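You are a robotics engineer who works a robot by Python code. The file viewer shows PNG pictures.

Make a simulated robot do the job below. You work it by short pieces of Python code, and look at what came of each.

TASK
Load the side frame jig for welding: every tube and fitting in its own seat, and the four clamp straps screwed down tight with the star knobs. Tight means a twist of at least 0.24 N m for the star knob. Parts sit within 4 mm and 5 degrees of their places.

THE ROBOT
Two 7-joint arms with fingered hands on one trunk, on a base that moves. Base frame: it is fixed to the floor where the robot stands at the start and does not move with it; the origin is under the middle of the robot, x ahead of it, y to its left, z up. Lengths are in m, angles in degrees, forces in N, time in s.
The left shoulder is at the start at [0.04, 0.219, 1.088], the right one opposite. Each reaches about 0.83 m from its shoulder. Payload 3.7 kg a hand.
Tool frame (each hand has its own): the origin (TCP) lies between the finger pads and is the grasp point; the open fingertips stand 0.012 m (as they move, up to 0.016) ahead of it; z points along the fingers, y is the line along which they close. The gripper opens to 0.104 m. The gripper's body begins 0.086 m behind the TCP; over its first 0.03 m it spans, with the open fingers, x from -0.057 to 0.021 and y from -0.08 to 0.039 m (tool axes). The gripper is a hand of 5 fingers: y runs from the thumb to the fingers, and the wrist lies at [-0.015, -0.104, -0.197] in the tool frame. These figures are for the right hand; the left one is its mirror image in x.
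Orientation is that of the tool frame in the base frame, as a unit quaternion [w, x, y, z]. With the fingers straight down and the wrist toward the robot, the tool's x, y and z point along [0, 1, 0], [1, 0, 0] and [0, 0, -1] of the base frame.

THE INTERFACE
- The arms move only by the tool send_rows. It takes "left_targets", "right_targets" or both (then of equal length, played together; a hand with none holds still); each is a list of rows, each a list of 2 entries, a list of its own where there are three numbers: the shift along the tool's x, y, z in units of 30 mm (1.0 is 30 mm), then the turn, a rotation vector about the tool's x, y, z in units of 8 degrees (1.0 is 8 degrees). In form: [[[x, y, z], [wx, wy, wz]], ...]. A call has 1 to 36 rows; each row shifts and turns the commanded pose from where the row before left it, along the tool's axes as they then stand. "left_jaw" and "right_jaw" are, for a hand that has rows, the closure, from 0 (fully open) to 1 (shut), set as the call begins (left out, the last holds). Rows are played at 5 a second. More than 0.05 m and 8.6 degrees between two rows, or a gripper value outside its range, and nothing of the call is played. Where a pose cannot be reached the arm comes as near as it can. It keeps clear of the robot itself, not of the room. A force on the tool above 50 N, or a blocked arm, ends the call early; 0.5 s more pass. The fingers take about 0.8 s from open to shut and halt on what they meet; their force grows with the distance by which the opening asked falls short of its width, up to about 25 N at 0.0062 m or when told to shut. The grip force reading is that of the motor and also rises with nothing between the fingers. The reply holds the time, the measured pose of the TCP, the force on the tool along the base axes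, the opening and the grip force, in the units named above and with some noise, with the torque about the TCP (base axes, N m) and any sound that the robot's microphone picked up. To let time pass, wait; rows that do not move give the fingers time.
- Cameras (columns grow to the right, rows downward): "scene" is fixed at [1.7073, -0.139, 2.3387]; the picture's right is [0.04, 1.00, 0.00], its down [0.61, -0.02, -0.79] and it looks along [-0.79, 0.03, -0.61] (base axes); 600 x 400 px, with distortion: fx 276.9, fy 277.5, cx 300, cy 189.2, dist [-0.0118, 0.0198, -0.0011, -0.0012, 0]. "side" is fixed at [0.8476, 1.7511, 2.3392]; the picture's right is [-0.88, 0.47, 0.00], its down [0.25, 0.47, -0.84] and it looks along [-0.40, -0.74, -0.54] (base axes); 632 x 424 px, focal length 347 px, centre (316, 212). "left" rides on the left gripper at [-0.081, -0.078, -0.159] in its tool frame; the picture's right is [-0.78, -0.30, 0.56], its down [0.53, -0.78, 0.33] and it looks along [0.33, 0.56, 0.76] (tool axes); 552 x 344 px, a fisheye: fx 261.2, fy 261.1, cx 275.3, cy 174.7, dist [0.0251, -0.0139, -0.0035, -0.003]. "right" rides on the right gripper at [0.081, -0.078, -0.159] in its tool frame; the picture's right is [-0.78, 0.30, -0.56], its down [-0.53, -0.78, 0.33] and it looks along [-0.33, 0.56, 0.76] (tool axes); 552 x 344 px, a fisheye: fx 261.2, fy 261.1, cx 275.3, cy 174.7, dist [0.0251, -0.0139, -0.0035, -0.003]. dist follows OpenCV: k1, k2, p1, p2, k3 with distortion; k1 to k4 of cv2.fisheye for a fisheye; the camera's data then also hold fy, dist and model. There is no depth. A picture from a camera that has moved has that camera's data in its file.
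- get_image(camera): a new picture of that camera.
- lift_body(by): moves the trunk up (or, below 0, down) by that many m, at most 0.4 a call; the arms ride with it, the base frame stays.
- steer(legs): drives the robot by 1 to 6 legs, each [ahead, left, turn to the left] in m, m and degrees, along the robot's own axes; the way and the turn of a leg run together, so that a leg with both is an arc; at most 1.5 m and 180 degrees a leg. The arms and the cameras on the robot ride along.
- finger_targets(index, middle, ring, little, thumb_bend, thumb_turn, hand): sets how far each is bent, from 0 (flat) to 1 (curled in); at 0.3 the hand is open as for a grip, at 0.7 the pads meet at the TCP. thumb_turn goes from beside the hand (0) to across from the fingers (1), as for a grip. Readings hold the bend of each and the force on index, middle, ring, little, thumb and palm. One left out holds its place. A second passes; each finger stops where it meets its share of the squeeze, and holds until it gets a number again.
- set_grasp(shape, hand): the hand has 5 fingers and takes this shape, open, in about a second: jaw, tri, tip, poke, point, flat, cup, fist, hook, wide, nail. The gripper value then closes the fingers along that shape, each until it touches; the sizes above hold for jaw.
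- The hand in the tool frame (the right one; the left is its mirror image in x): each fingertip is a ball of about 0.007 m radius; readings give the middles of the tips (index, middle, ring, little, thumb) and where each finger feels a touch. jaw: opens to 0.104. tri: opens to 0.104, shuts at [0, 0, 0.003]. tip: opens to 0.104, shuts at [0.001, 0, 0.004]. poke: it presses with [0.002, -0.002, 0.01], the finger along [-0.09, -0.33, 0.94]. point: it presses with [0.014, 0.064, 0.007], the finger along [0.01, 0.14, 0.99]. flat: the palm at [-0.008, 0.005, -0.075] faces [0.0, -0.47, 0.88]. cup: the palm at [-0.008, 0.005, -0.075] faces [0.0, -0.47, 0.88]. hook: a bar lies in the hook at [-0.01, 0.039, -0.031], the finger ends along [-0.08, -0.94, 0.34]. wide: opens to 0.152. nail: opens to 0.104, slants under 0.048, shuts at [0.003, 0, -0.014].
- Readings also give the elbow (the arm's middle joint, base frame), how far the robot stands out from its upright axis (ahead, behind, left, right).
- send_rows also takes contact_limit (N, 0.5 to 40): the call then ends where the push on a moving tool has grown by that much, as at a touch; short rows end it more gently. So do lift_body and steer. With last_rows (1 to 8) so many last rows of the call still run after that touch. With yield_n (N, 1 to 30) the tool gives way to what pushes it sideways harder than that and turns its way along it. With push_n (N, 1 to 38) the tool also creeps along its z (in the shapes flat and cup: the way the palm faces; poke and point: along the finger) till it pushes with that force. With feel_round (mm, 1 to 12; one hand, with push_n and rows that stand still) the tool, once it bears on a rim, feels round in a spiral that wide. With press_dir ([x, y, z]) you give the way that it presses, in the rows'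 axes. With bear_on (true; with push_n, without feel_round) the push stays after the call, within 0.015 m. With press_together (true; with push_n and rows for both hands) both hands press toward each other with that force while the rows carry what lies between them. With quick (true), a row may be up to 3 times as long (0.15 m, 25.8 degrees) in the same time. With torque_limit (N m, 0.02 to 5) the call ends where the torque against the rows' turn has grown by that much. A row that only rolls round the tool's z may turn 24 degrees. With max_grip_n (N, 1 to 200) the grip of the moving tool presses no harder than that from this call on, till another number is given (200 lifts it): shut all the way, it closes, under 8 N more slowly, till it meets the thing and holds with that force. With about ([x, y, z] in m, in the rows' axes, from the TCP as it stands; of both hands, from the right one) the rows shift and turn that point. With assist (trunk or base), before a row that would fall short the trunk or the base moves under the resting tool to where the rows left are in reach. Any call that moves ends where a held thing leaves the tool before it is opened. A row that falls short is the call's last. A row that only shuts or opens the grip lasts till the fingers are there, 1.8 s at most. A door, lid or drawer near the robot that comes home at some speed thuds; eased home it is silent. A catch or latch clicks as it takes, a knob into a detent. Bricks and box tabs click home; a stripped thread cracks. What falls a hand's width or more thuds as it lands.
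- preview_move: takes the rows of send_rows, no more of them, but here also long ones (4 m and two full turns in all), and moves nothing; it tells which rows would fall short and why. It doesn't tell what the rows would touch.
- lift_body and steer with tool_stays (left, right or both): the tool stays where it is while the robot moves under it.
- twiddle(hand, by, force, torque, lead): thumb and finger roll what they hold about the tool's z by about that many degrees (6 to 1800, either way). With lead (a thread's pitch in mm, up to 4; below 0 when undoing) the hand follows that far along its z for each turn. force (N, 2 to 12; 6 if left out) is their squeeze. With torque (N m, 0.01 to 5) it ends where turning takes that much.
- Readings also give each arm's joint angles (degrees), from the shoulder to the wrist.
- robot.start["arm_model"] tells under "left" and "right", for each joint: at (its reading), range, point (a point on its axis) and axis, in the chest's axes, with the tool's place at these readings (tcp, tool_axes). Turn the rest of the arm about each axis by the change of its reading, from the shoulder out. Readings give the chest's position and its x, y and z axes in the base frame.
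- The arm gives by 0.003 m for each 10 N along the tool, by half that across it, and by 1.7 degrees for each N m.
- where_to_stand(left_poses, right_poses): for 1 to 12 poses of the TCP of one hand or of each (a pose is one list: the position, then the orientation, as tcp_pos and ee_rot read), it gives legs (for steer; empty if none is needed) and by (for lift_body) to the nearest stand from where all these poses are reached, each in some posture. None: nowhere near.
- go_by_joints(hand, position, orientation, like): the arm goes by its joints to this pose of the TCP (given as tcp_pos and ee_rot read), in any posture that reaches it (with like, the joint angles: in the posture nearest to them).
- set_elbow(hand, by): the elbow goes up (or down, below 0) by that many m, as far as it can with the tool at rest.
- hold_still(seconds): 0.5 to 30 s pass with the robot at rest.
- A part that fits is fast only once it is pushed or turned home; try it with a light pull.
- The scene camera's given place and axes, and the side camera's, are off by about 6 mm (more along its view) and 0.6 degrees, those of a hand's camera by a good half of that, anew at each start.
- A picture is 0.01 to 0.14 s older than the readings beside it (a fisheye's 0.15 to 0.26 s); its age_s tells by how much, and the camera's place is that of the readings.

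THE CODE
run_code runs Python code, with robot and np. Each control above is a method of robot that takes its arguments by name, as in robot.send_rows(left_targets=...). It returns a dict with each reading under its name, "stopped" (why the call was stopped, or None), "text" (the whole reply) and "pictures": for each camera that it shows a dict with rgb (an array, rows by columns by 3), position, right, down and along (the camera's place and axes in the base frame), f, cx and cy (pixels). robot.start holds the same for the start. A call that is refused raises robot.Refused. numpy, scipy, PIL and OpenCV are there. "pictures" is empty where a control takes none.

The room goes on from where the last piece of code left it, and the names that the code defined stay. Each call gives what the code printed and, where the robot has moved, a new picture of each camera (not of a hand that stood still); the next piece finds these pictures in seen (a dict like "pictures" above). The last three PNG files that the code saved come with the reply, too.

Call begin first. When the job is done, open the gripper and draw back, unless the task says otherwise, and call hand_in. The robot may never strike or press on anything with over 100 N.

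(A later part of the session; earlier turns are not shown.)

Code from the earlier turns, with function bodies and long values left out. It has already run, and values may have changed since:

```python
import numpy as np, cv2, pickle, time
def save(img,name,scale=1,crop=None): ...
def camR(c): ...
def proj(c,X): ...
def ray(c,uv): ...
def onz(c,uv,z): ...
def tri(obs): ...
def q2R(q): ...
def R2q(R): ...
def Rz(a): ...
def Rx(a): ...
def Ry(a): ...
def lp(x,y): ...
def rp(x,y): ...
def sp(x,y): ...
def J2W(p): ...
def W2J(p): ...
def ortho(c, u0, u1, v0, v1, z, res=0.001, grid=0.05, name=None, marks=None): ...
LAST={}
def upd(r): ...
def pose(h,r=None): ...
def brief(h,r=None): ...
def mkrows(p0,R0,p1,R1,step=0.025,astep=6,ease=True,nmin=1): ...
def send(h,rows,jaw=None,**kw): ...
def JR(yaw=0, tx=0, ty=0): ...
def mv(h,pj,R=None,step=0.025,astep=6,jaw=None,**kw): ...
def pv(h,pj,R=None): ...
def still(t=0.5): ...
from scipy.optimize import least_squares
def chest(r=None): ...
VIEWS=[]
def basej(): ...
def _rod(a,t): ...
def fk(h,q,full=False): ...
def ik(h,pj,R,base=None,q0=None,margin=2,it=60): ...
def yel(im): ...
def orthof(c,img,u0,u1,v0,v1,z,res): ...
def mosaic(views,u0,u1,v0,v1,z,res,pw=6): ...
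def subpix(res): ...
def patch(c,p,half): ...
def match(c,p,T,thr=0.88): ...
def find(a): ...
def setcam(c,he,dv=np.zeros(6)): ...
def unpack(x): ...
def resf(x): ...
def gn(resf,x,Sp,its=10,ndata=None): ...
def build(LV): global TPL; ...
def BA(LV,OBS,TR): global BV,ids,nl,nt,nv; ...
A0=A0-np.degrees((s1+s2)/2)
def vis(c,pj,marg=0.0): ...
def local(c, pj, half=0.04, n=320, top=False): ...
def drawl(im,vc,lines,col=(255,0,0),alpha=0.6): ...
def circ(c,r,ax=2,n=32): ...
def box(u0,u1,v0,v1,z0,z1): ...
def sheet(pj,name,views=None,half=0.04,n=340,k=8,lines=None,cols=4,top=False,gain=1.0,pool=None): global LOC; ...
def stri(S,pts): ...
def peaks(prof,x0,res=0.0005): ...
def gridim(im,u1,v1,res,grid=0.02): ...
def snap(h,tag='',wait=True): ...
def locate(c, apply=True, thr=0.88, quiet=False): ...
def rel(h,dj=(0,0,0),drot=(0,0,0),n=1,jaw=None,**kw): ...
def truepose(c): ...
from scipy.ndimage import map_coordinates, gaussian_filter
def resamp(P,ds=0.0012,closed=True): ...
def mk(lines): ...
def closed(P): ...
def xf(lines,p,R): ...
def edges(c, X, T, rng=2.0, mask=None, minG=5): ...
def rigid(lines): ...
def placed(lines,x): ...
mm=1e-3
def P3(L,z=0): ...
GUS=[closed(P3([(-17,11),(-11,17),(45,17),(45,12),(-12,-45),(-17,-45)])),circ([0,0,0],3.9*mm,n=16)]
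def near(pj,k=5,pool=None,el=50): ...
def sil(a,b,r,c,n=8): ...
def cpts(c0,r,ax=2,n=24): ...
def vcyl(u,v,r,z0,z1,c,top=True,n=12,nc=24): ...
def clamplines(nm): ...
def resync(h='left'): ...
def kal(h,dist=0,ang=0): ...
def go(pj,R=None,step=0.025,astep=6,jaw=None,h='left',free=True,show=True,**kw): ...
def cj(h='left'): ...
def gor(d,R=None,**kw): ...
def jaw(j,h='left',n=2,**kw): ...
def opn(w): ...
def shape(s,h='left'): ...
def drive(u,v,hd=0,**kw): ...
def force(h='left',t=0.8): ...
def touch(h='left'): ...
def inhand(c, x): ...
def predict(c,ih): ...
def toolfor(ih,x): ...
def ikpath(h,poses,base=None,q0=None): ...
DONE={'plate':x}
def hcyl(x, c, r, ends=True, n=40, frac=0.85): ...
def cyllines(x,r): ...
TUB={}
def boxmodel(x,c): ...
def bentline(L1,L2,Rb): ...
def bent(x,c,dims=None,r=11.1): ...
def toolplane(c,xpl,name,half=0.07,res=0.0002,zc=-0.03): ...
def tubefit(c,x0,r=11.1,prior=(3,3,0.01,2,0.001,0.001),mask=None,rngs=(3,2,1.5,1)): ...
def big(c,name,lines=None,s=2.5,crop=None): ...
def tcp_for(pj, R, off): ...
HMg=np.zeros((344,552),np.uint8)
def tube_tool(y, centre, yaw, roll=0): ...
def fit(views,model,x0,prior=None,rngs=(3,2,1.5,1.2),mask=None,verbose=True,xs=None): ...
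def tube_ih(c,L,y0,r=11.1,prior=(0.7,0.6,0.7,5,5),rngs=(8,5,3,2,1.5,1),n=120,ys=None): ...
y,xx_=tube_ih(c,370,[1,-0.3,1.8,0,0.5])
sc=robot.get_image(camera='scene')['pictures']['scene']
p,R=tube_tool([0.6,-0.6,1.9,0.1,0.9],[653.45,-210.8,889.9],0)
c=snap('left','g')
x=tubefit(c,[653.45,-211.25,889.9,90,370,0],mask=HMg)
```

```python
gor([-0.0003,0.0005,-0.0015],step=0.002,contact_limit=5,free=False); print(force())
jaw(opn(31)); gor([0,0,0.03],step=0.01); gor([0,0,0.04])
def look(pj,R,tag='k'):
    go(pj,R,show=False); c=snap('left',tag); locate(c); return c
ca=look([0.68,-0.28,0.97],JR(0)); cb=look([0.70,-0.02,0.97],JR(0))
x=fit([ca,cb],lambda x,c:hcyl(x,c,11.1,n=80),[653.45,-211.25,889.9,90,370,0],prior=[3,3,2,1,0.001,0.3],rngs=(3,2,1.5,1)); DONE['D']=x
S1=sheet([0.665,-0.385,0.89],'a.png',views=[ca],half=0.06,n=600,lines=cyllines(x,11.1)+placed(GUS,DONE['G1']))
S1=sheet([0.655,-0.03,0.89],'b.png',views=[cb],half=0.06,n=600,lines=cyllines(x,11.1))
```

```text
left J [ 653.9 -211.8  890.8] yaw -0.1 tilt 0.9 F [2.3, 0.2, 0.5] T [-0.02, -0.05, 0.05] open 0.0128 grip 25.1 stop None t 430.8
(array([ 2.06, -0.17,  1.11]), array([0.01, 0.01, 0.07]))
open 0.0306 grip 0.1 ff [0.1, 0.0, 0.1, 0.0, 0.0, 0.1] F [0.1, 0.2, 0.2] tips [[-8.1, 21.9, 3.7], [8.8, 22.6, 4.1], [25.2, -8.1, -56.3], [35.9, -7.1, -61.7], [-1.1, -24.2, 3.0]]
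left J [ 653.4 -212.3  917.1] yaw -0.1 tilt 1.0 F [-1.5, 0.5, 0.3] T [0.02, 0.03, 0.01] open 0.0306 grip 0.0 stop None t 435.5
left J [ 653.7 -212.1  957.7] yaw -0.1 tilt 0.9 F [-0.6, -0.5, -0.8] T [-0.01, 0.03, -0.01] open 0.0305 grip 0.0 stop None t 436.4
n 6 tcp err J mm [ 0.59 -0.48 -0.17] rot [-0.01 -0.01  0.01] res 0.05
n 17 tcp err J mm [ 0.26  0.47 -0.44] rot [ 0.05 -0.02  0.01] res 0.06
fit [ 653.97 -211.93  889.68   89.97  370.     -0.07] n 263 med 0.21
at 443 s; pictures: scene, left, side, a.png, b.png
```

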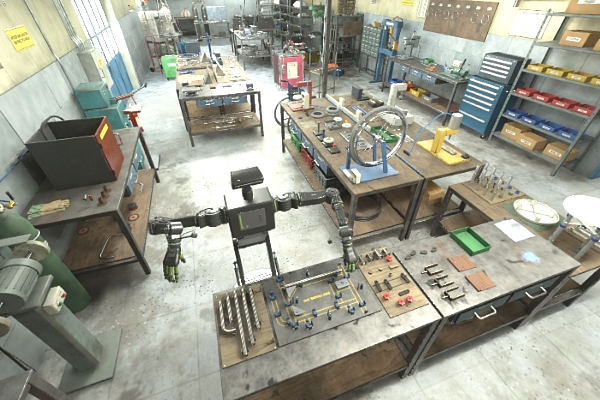

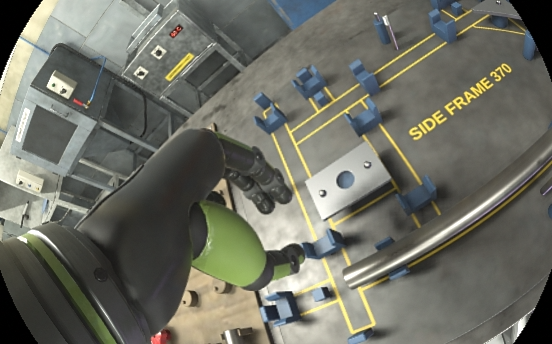

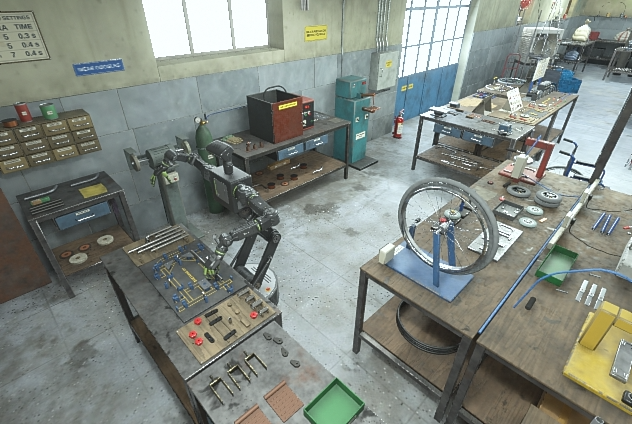

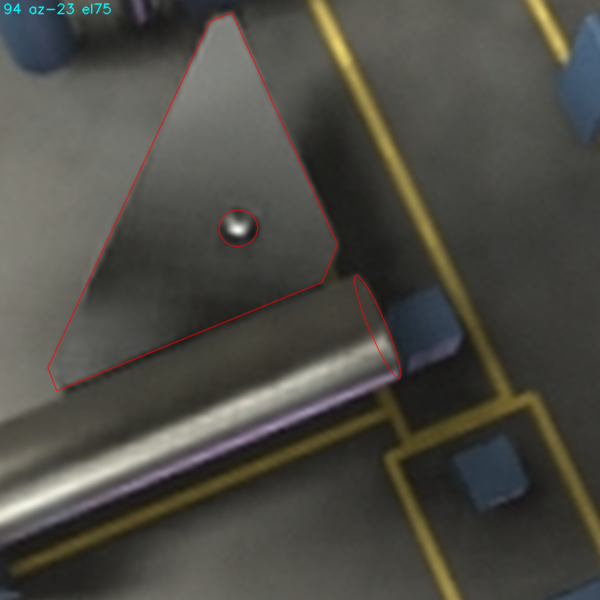

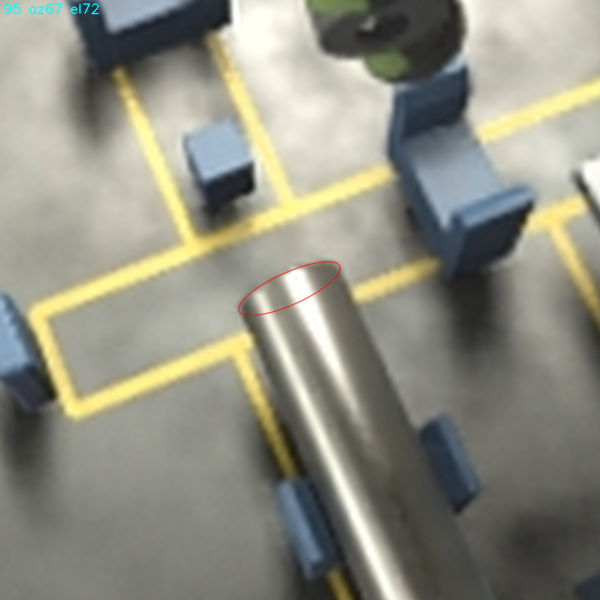

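```python
def pick_tube(nm,off,shp='tri',roll=-18,w=32,u=None):
    t=TUB[nm]; R=JR(-90,roll); pg=tcp_for(np.array([t[0]+off,t[1],880.1])*mm,R,[0,0,2.0])
    if LAST['left_shape']!=shp: shape(shp)
    go(pg+[0,0,0.09],R,jaw=opn(w)); go(pg+[0,0,0.026],R); go(pg,step=0.005,contact_limit=4); print(force(),touch(),LAST['left_joint angles'])
    c0=snap('left','g'); x0=tubefit(c0,t[:6],mask=HMg); print(W2J(truepose(c0)[0])*1e3)
    big(c0,'a.png',cyllines(x0,11.1)); return x0
go([0.72,-0.35,0.99],JR(-50))
pick_tube('t2',8.5,'tip')
```

```text
left J [ 718.5 -349.7  989.1] yaw -49.9 tilt 0.2 F [-0.4, -0.2, 0.8] T [0.03, -0.01, -0.02] open 0.0305 grip 0.1 stop None t 447.4
left J [ 717.5 -596.8  973.9] yaw -89.9 tilt 17.9 F [-0.7, 0.8, 0.1] T [-0.01, 0.03, -0.01] open 0.0322 grip 0.0 stop None t 451.1
left J [ 716.1 -596.9  910.8] yaw -90.0 tilt 17.8 F [-0.3, 0.6, -0.1] T [0.0, 0.0, -0.01] open 0.0322 grip 0.0 stop None t 452.6
left J [ 717.1 -594.1  881.2] yaw -90.0 tilt 17.8 F [-0.2, 0.2, -0.1] T [0.01, 0.01, 0.0] open 0.0322 grip 0.1 stop None t 454.7
(array([ 0.08,  0.25, -0.45]), array([-0.01, -0.01,  0.01])) [[-0.0101, 0.0104, 0.0038], [0.0087, 0.0096, 0.0024], None, None, [-0.0002, -0.0114, 0.0027]] [67.5, 16.7, -86.0, 71.3, 115.4, -40.6, -58.8]
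fit [ 708.15 -597.5   879.95   -0.11  259.92    0.  ] n 89 med 0.35
[ 717.0862 -594.2723  881.4   ]
at 456 s; pictures: scene, left, side, a.png
```

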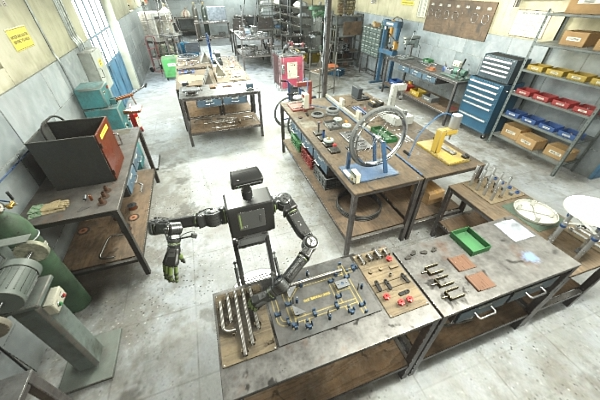

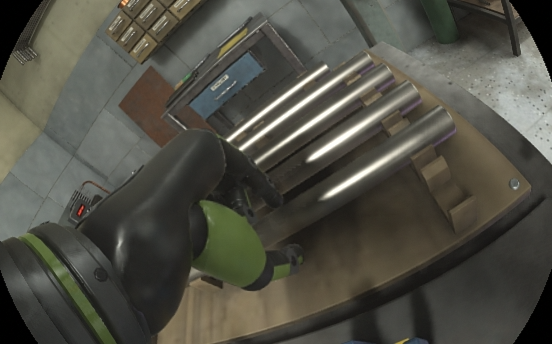

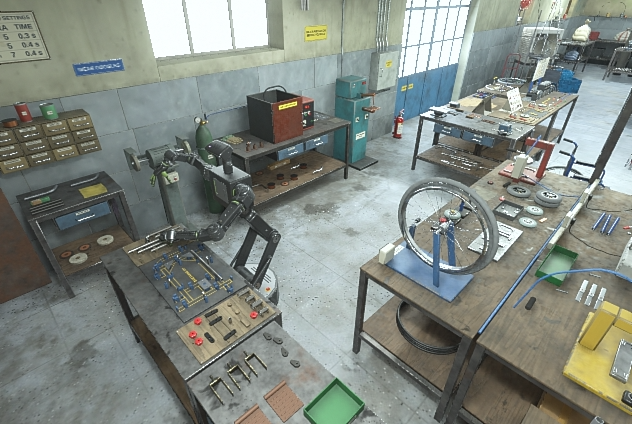

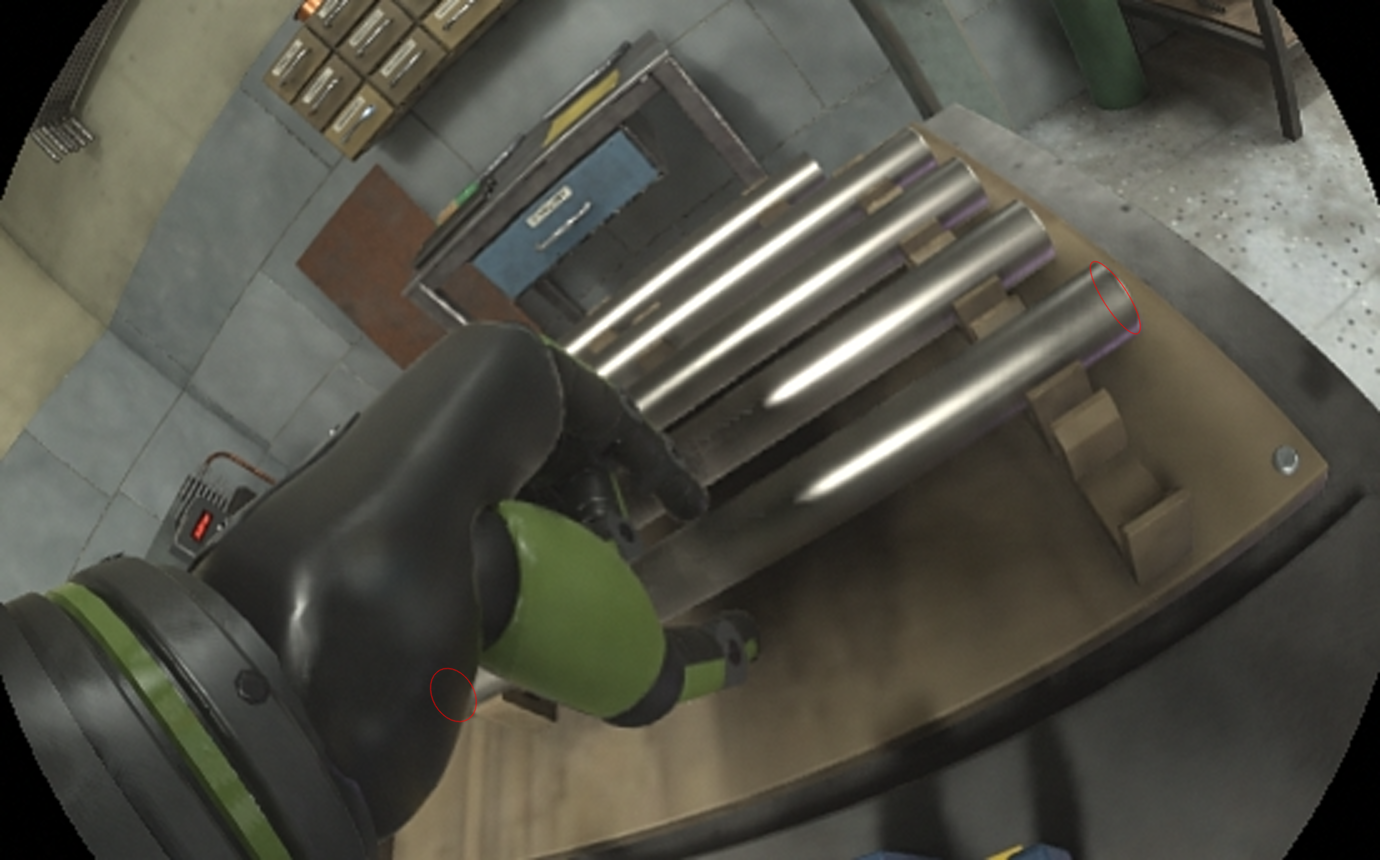

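```python
def upd(r):
    for k in ('left_touch','right_touch'): LAST.pop(k,None)
    LAST.update({k:v for k,v in r.items() if k!='pictures'}); return r
gor([0,-0.0012,0.0003],step=0.002,contact_limit=4)
jaw(opn(27)); r=jaw(1.0,max_grip_n=200); print(touch(),force())
c1=snap('left','g'); x1=tubefit(c1,TUB['t2'][:6],mask=HMg); ih=inhand(c1,x1[:4]); print(ih[0]*1e3)
ax0=ih[0][0]*1e3
y,xx_=tube_ih(c1,260,[ax0,0,2,0,0]); print(np.round(xx_,1))
gor([0,0,0.008],step=0.003); print(force(),touch())
c=snap('left','g'); y,xx_=tube_ih(c,260,[ax0,0,2,0,0]); print(np.round(xx_,1))
gor([0,0,0.012],step=0.004); print(force(),touch())
c=snap('left','g'); y,xx_=tube_ih(c,260,[ax0,0,2,0,0],ys=y); print(np.round(xx_,1))
big(c,'a.png',cyllines(xx_,11.1)+[[p] for p in hcyl(xx_,c,11.1)[0]])
```

```text
left J [ 716.  -596.   882.3] yaw -90.0 tilt 17.8 F [0.6, -0.4, 0.4] T [0.0, -0.01, 0.02] open 0.0322 grip 0.0 stop None t 456.7
open 0.0254 grip 0.1 ff [0.0, 0.1, 0.0, 0.0, 0.0, 0.1] F [-0.6, -0.2, -0.5] tips [[0.2, 21.4, 4.1], [8.5, -4.0, -46.8], [25.1, -6.6, -55.4], [36.0, -8.1, -61.1], [0.2, -21.7, 3.9]]
open 0.0152 grip 24.9 ff [22.9, 0.0, 0.0, 0.0, 23.1, 0.1] F [0.4, -0.4, -0.2] tips [[0.2, 13.9, 3.7], [8.0, -2.7, -58.3], [24.5, -5.6, -64.8], [37.0, -6.1, -70.2], [-0.3, -16.0, 3.2]]
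[[0.0, 0.011, 0.0019], None, None, None, [0.0004, -0.0111, 0.0016]] (array([-0.12, -0.4 ,  0.05]), array([ 0.02, -0.04, -0.02]))
fit [ 708.23 -597.37  879.95   -0.16  259.92    0.  ] n 95 med 0.25
[-7.8341  0.4513  2.1994]
fit [-8.38  0.36  1.95 -0.21  0.89] n 130 med 0.2
[ 707.7 -597.3  880.     0.5  260.     0.7]
left J [ 716.2 -597.2  889. ] yaw -90.0 tilt 17.8 F [0.1, -0.2, -1.9] T [0.01, -0.06, 0.0] open 0.0151 grip 24.6 stop None t 462.9
(array([ 0.05, -0.06, -1.65]), array([-0.01, -0.04, -0.01])) [[-0.0009, 0.0114, 0.0032], None, None, None, [-0.0003, -0.011, 0.0025]]
fit [ -7.5    0.64   1.03   5.31 -10.77] n 110 med 0.24
[ 708.9 -597.1  889.5   -8.3  260.    -8.7]
left J [ 716.  -597.4  901.6] yaw -90.0 tilt 17.8 F [-0.9, -0.1, -2.0] T [0.02, 0.0, -0.02] open 0.0151 grip 25.5 stop None t 465.5
(array([ 0.32,  0.2 , -1.97]), array([-0.01, -0.04,  0.  ])) [[0.0002, 0.0103, 0.0028], None, None, None, [-0.0002, -0.0111, 0.0016]]
fit [ -6.94   0.91   1.19   5.64 -11.96] n 103 med 0.24
[ 709.5 -597.6  901.9   -9.   260.    -9.7]
at 467 s; pictures: scene, left, side, a.png
```

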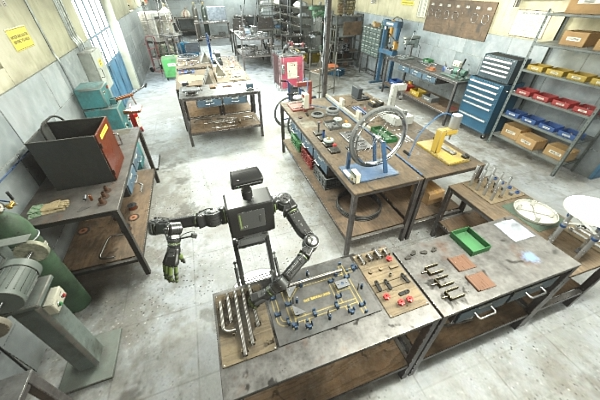

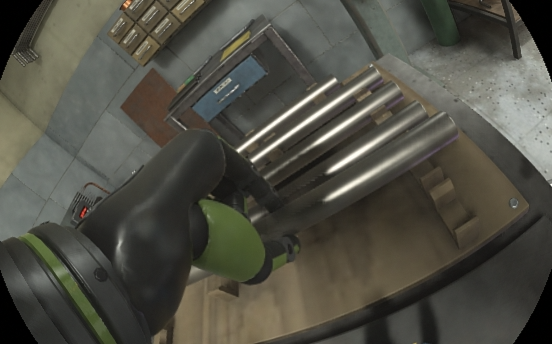

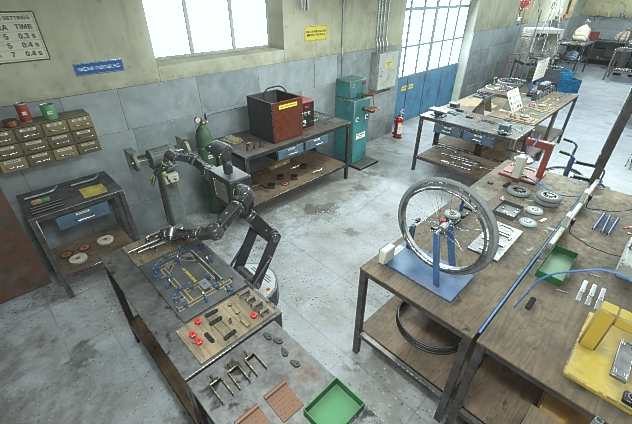

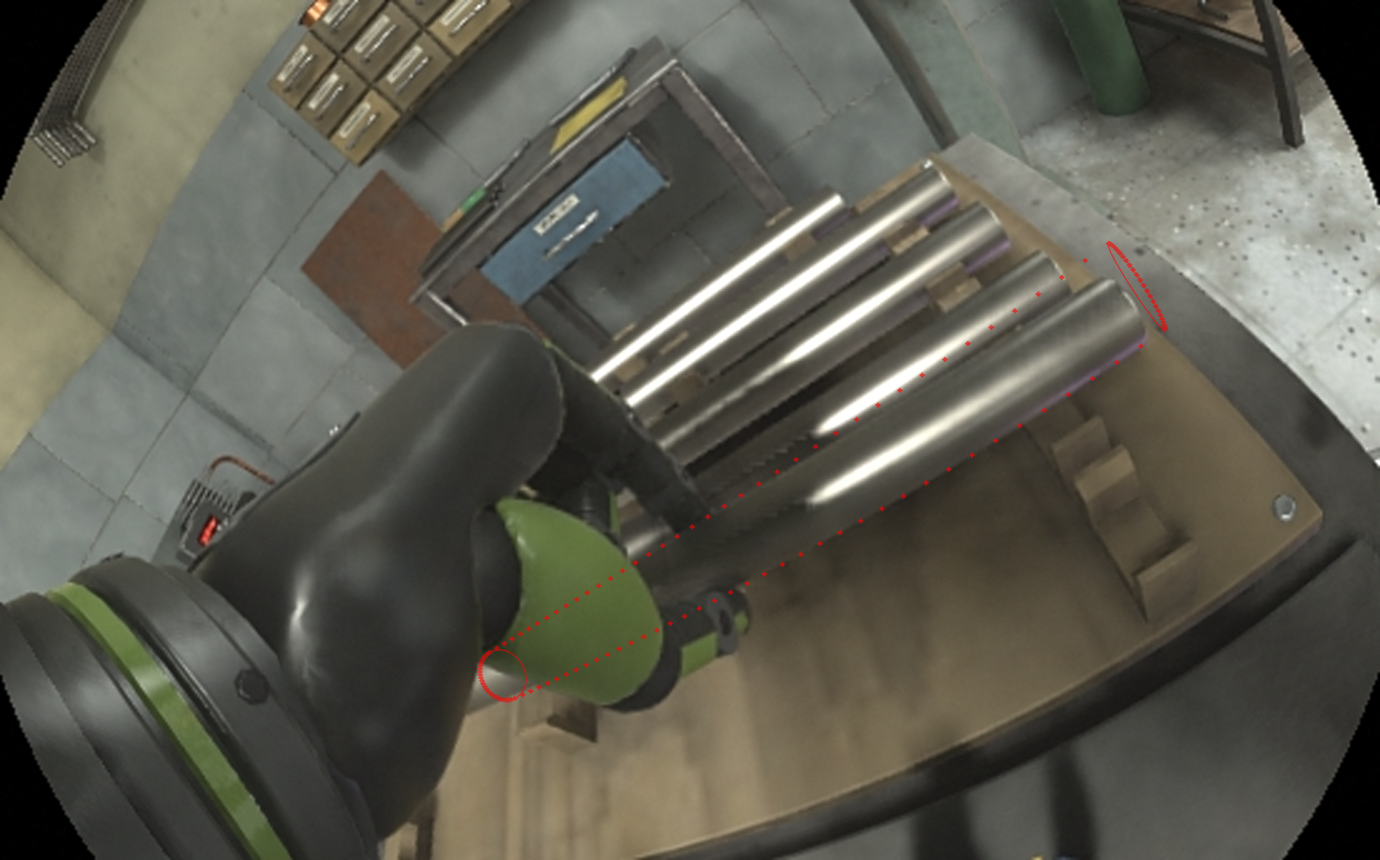

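```python
def tube_ih2(c,L,y0,r=11.1,prior=(0.7,0.6,0.7,5,5),span=4,n=120):
    tp,tR=truepose(c); Rj=Rz(A0).T@tR; pj=W2J(tp)
    def tox(y):
        a=(Rz(y[3])@Ry(y[4]))[:,0]; ce=np.array([0,y[1],y[2]])+a*y[0]
        aj=Rj@a; return [*(pj*1e3+Rj@ce),np.degrees(np.arctan2(aj[1],aj[0])),L,np.degrees(np.arcsin(aj[2]))]
    g=gaussian_filter(np.log(c['rgb'].astype(np.float32).mean(2)+25),0.7); gy,gx=np.gradient(g); best=None
    for a in np.arange(-span,span+.01,0.25):
        for b in np.arange(-span*1.5,span*1.5+.01,0.4):
            y=np.array([*y0[:3],y0[3]+a,y0[4]+b]); X,T=hcyl(tox(y),c,r-0.15,n=40); uv=proj(c,J2W(X)); t=proj(c,J2W(X+T*1e-4))-uv; t/=np.linalg.norm(t,axis=1)[:,None]+1e-12
            xi=np.clip(np.round(uv).astype(int),[0,0],[551,343]); ok=HMg[xi[:,1],xi[:,0]]==0
            s=np.abs(-t[:,1]*map_coordinates(gx,[uv[:,1],uv[:,0]],order=1)+t[:,0]*map_coordinates(gy,[uv[:,1],uv[:,0]],order=1))
            sc=np.minimum(s,0.08)[ok].mean()
            if best is None or sc>best[0]: best=(sc,y)
    return tube_ih(c,L,y0,r-0.15,prior,rngs=(1.5,1.2,1),n=n,ys=best[1])
y,xx_=tube_ih2(c,260,[ax0,0,2,0,0]); print(np.round(xx_,1))
gor([0,0,0.06],step=0.015)
p,R=tube_tool(y,[763,-408.65,945],-90,20)
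go([p[0],p[1],0.965],R,step=0.015,astep=3); go(p,R,step=0.01); print(LAST['left_joint angles'])
c=snap('left','g'); locate(c); print(touch(),LAST['left_fingertips'])
y,xx_=tube_ih2(c,260,[ax0,0,2,0,0]); print(np.round(xx_,1))
big(c,'a.png',cyllines(xx_,11.1)+[[p] for p in hcyl(xx_,c,11.1)[0]])
S1=sheet([0.77,-0.40,0.89],'b.png',half=0.035,k=8,lines=box(0.745,0.761,-0.4277,-0.3897,0.863,0.897),pool=[v for v in VIEWS if v['tag'] in 'sk' and v['cam']=='left'])
```

```text
fit [-7.02  0.35  1.69  0.43 -1.47] n 103 med 0.36
[ 709.2 -598.2  900.3   -0.8  260.    -1.3]
left J [ 714.5 -596.8  961.7] yaw -90.0 tilt 17.8 F [-0.4, 0.2, -2.4] T [0.0, 0.03, 0.01] open 0.0151 grip 25.7 stop None t 468.4
left J [ 768.7 -409.9  963.8] yaw -89.8 tilt 19.8 F [-0.2, 0.9, -2.0] T [0.02, 0.02, -0.04] open 0.0151 grip 25.1 stop None t 472.0
left J [ 770.1 -409.5  945.1] yaw -89.8 tilt 19.7 F [0.1, -0.3, -1.8] T [-0.02, -0.04, 0.0] open 0.0151 grip 24.8 stop None t 472.7
[91.2, 22.3, -100.1, 69.9, 105.9, -67.8, -46.3]
n 3 tcp err J mm [-0.81 -0.01 -1.33] rot [-0.01  0.02  0.01] res 0.04
[[-0.0001, 0.0113, 0.0027], None, None, None, [0.0005, -0.0109, 0.0015]] [[0.0002, 0.0139, 0.0037], [0.0076, -0.0014, -0.0571], [0.0257, -0.0042, -0.0664], [0.0374, -0.0052, -0.0715], [-0.0001, -0.0153, 0.0032]]
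fit [-7.66  0.27  1.62  0.8   3.24] n 138 med 0.23
[ 761.7 -409.   942.    -2.   260.     4.2]
at 473 s; pictures: scene, left, side, a.png, b.png
```

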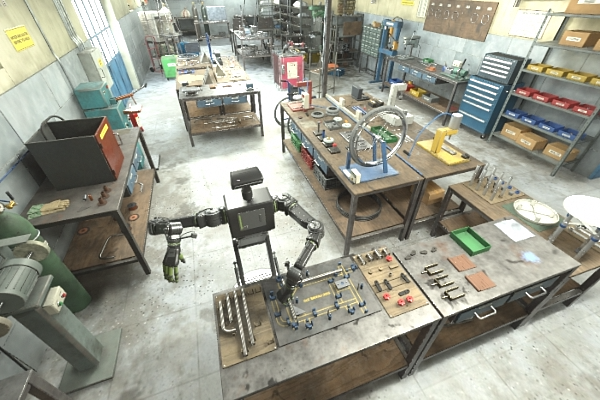

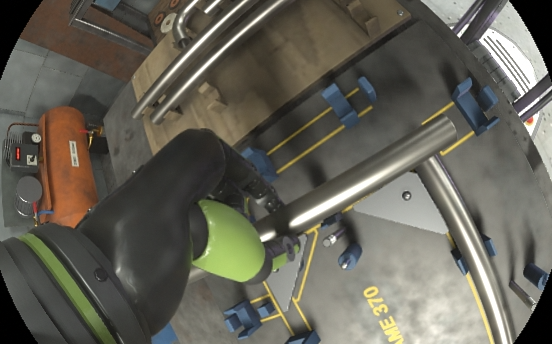

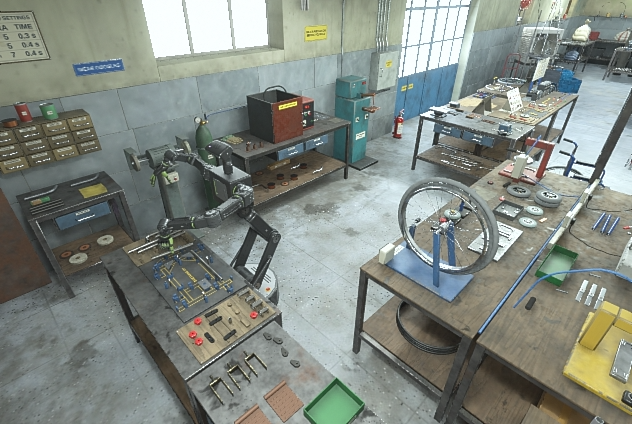

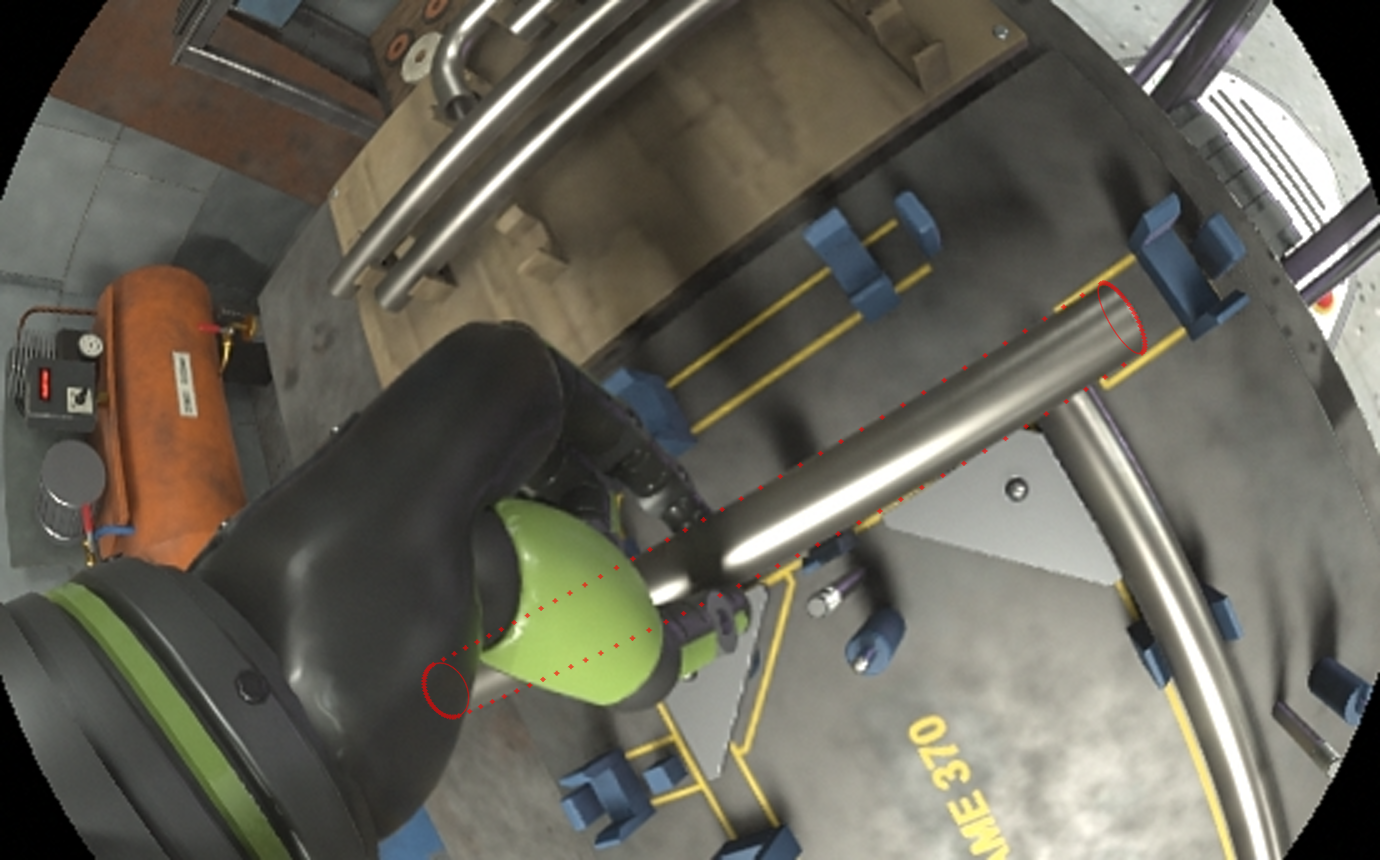

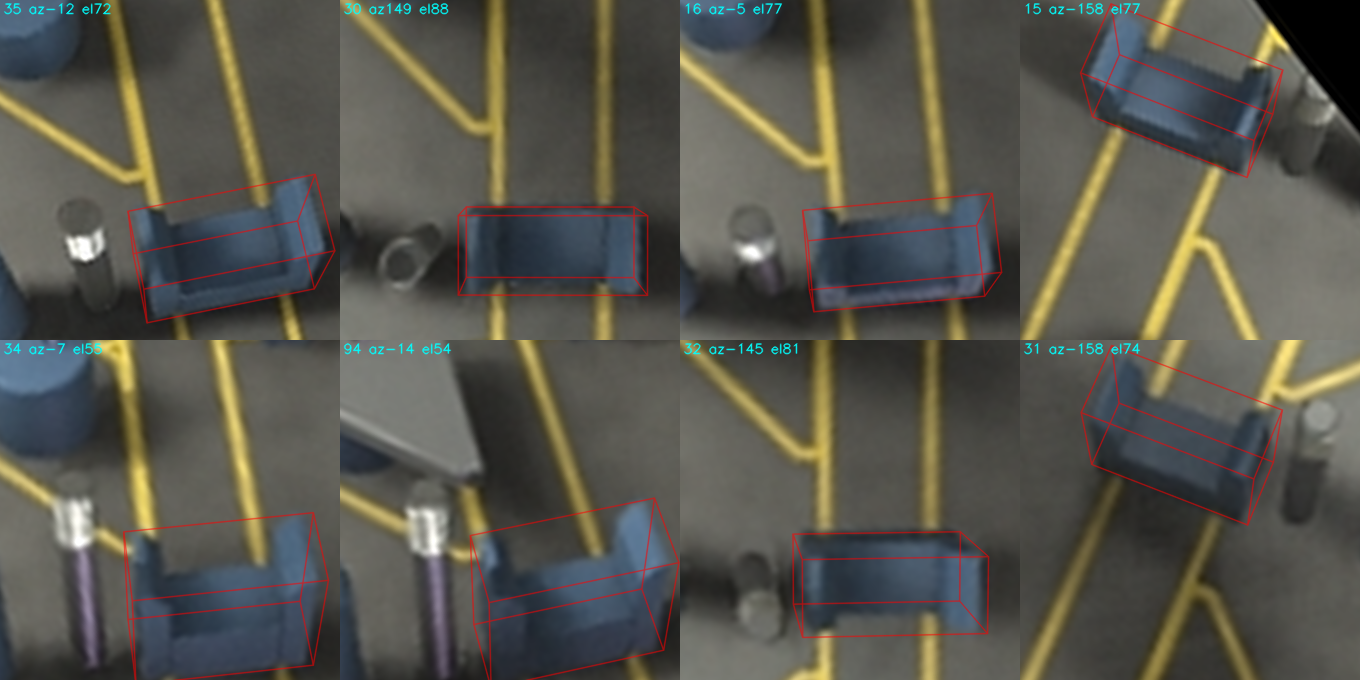

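```python
y=np.array([-7.7,0.2,1.7,0.7,2.8])
p,R=tube_tool(y,[762.7,-409.0,912],-90,20); print(p)
go(p+[0,0,0.02],R,step=0.006,astep=1.5); go(p,R,step=0.006,contact_limit=3)
c=snap('left','g'); locate(c); print(touch(),force(),W2J(truepose(c)[0])*1e3)
y,xx_=tube_ih2(c,260,[-7.7,0.2,1.7,0.7,2.8],span=2); print(np.round(xx_,1))
big(c,'a.png',cyllines(xx_,11.1)+[[p] for p in hcyl(xx_,c,11.1)[0]])
```

```text
[ 0.7705 -0.4094  0.9137]
left J [ 770.2 -409.6  932.6] yaw -89.3 tilt 20.1 F [0.2, 0.4, -1.8] T [0.03, -0.02, 0.0] open 0.0151 grip 25.0 stop None t 474.5
left J [ 772.2 -407.1  913.5] yaw -89.0 tilt 20.1 F [0.3, 0.0, -2.5] T [0.03, -0.05, 0.02] open 0.0151 grip 24.7 stop None t 476.1
n 3 tcp err J mm [ 0.37 -0.36  0.33] rot [-0.02 -0.01  0.05] res 0.08
[[-0.0003, 0.0104, 0.0036], None, None, None, [-0.0001, -0.0103, 0.0014]] (array([-0.2 ,  0.08, -1.95]), array([ 0.03, -0.05,  0.02])) [ 772.3793 -407.7281  913.8327]
fit [-8.22  0.3   1.58  0.74  3.27] n 143 med 0.33
[ 764.1 -407.5  912.2   -0.1  260.     0.6]
at 477 s; pictures: scene, left, side, a.png
```

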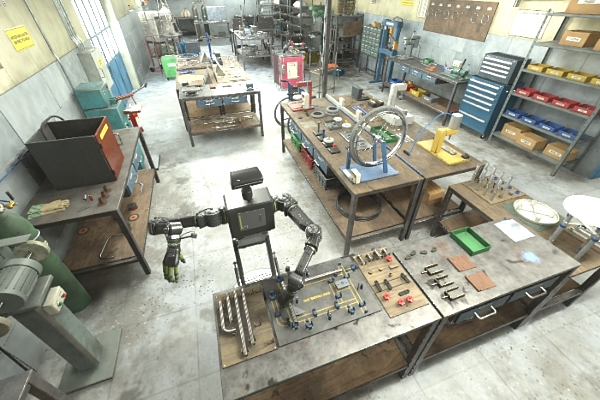

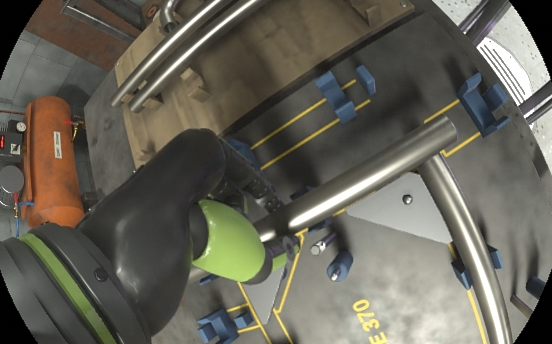

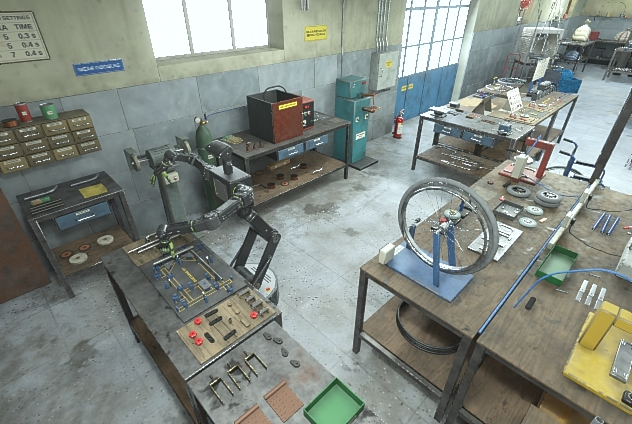

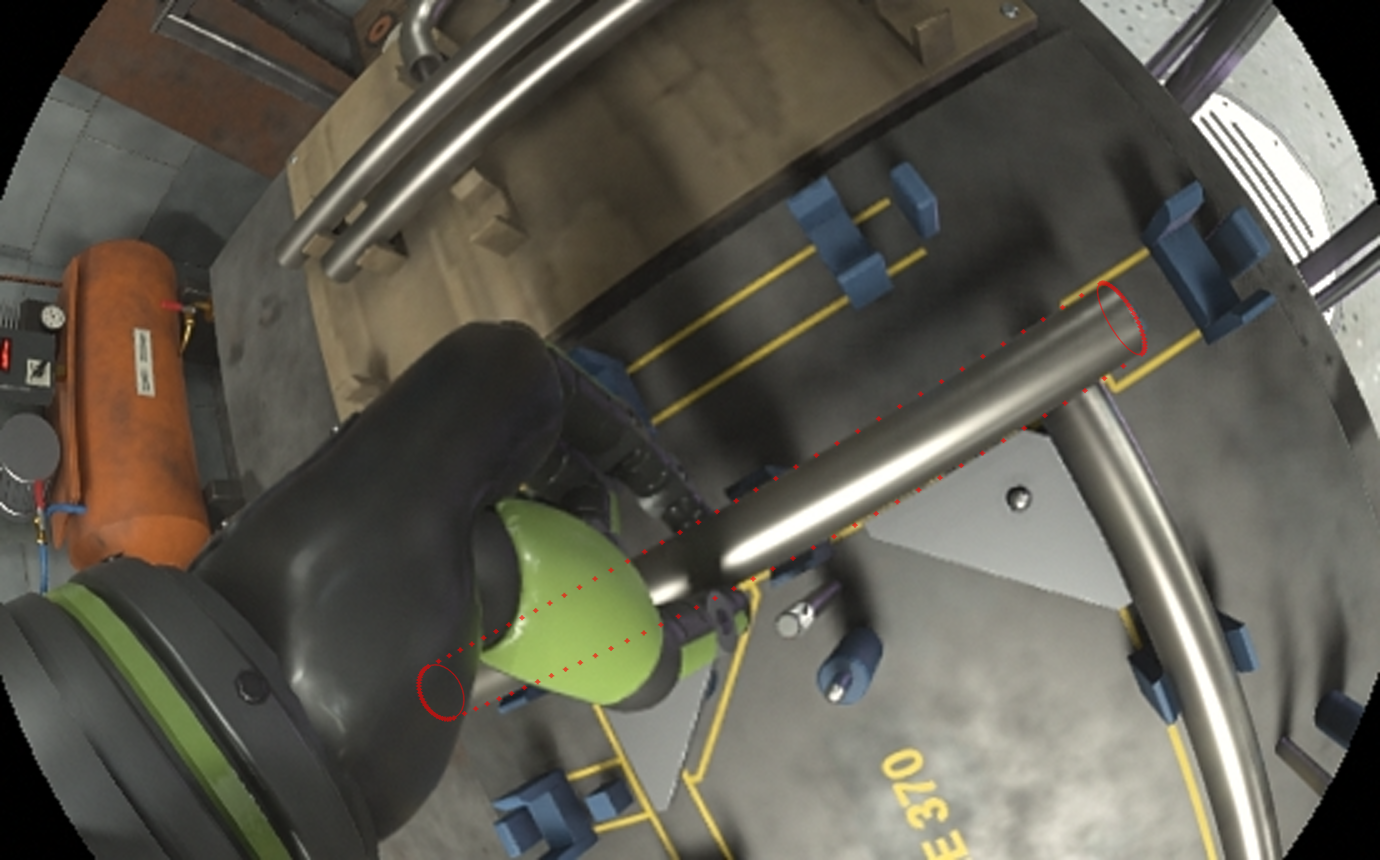

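```python
def lower(p,lim=3,step=0.003,dz=-0.002):
    r=go(np.array(p)+[0,0,dz],step=step,contact_limit=lim,free=False); print(force(),touch()); return r
lower(p+[-0.0003,0,-0.0221])
c=snap('left','g'); locate(c); print(W2J(truepose(c)[0])*1e3)
x=tubefit(c,[763,-408.65,889.9,0,260,0],mask=HMg)
big(c,'a.png',cyllines(x,11.1)+[[q] for q in hcyl(x,c,11.1)[0]])
```

```text
left J [ 770.5 -406.8  889.3] yaw -89.2 tilt 19.9 F [0.1, -1.1, -0.6] T [-0.02, 0.0, -0.01] open 0.0151 grip 25.0 stop None t 480.1
(array([-0.24, -0.4 , -0.5 ]), array([-0.02, -0.04, -0.01])) [[0.0005, 0.0109, 0.0027], None, None, None, [-0.0001, -0.0103, 0.0027]]
few landmarks 0
[ 770.4124 -406.787   889.3   ]
fit [ 762.38 -408.42  889.9    -0.12  260.      0.  ] n 94 med 0.25
at 481 s; pictures: scene, left, side, a.png
```

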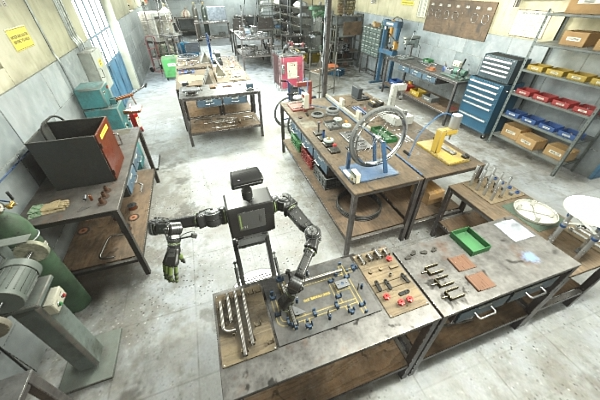

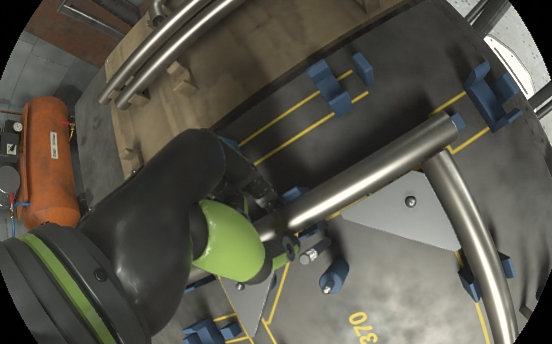

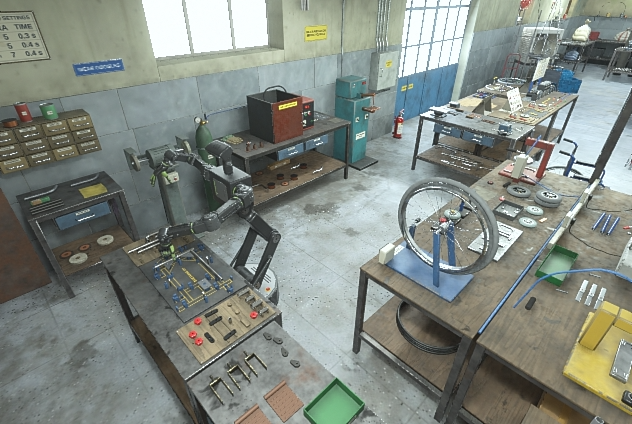

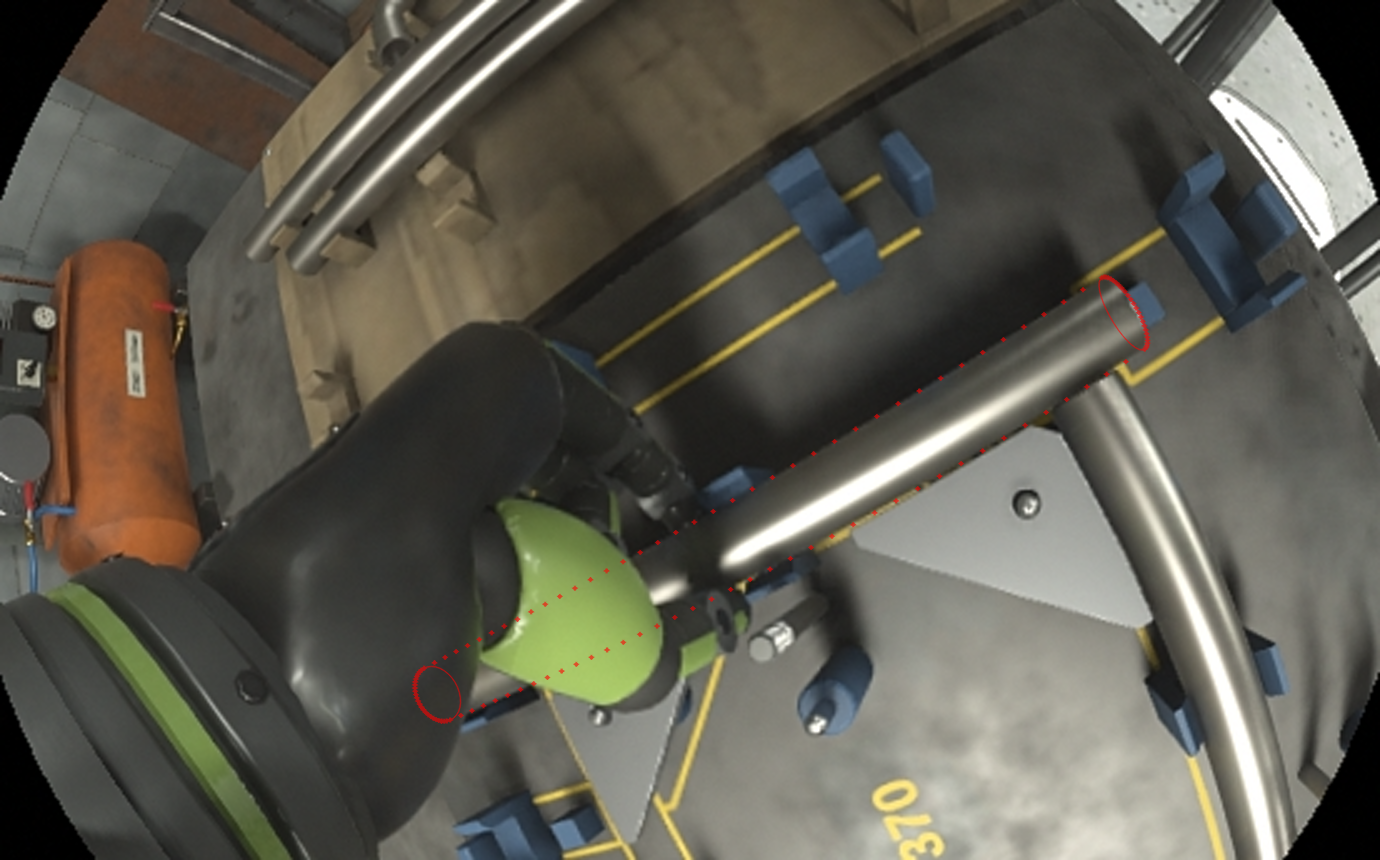

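```python
jaw(opn(31)); gor([0,0,0.03],step=0.006,contact_limit=3); gor([0,0,0.04])
ca=look([0.72,-0.33,0.98],JR(-30)); cb=look([0.87,-0.32,0.98],JR(-20))
x=fit([ca,cb],lambda x,c:hcyl(x,c,11.0,n=80),[763,-408.65,889.9,0,260,0],prior=[3,3,2,1,0.001,0.3],rngs=(3,2,1.5,1)); DONE['B']=x
DONE['G1']=fit([ca],rigid(GUS),DONE['G1'],prior=[3,3,0.01,3],rngs=(1.5,1)); DONE['G2']=fit([cb],rigid(GUS),DONE['G2'],prior=[3,3,0.01,3],rngs=(1.5,1))
S1=sheet([0.67,-0.39,0.89],'a.png',views=[ca],half=0.06,n=600,lines=cyllines(x,11.1)+placed(GUS,DONE['G1']))
S1=sheet([0.85,-0.39,0.89],'b.png',views=[cb],half=0.07,n=600,lines=cyllines(x,11.1)+placed(GUS,DONE['G2']))
```

```text
open 0.0323 grip 0.1 ff [0.0, 0.1, 0.1, 0.0, 0.0, 0.0] F [-0.2, -0.2, 0.2] tips [[-0.1, 22.7, 3.7], [7.5, -3.7, -48.2], [25.3, -6.9, -56.3], [36.9, -8.2, -62.9], [0.8, -24.1, 2.3]]
left J [ 769.3 -407.6  920. ] yaw -89.2 tilt 19.9 F [-0.1, 0.3, 0.9] T [-0.01, 0.03, -0.02] open 0.0323 grip 0.1 stop None t 484.7
left J [ 769.6 -408.5  959.4] yaw -89.2 tilt 19.9 F [-0.9, -0.8, -0.2] T [-0.04, -0.01, -0.03] open 0.0323 grip 0.1 stop None t 485.6
few landmarks 2
n 3 tcp err J mm [-1.58 -0.27  0.13] rot [-0.01  0.02 -0.  ] res 0.06
fit [ 761.24 -408.8   892.61    0.13  260.      0.  ] n 314 med 0.42
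fit [ 682.77 -380.13  892.5    89.9 ] n 188 med 0.13
fit [ 823.9  -378.93  892.5   180.26] n 148 med 0.11
at 492 s; pictures: scene, left, side, a.png, b.png
```

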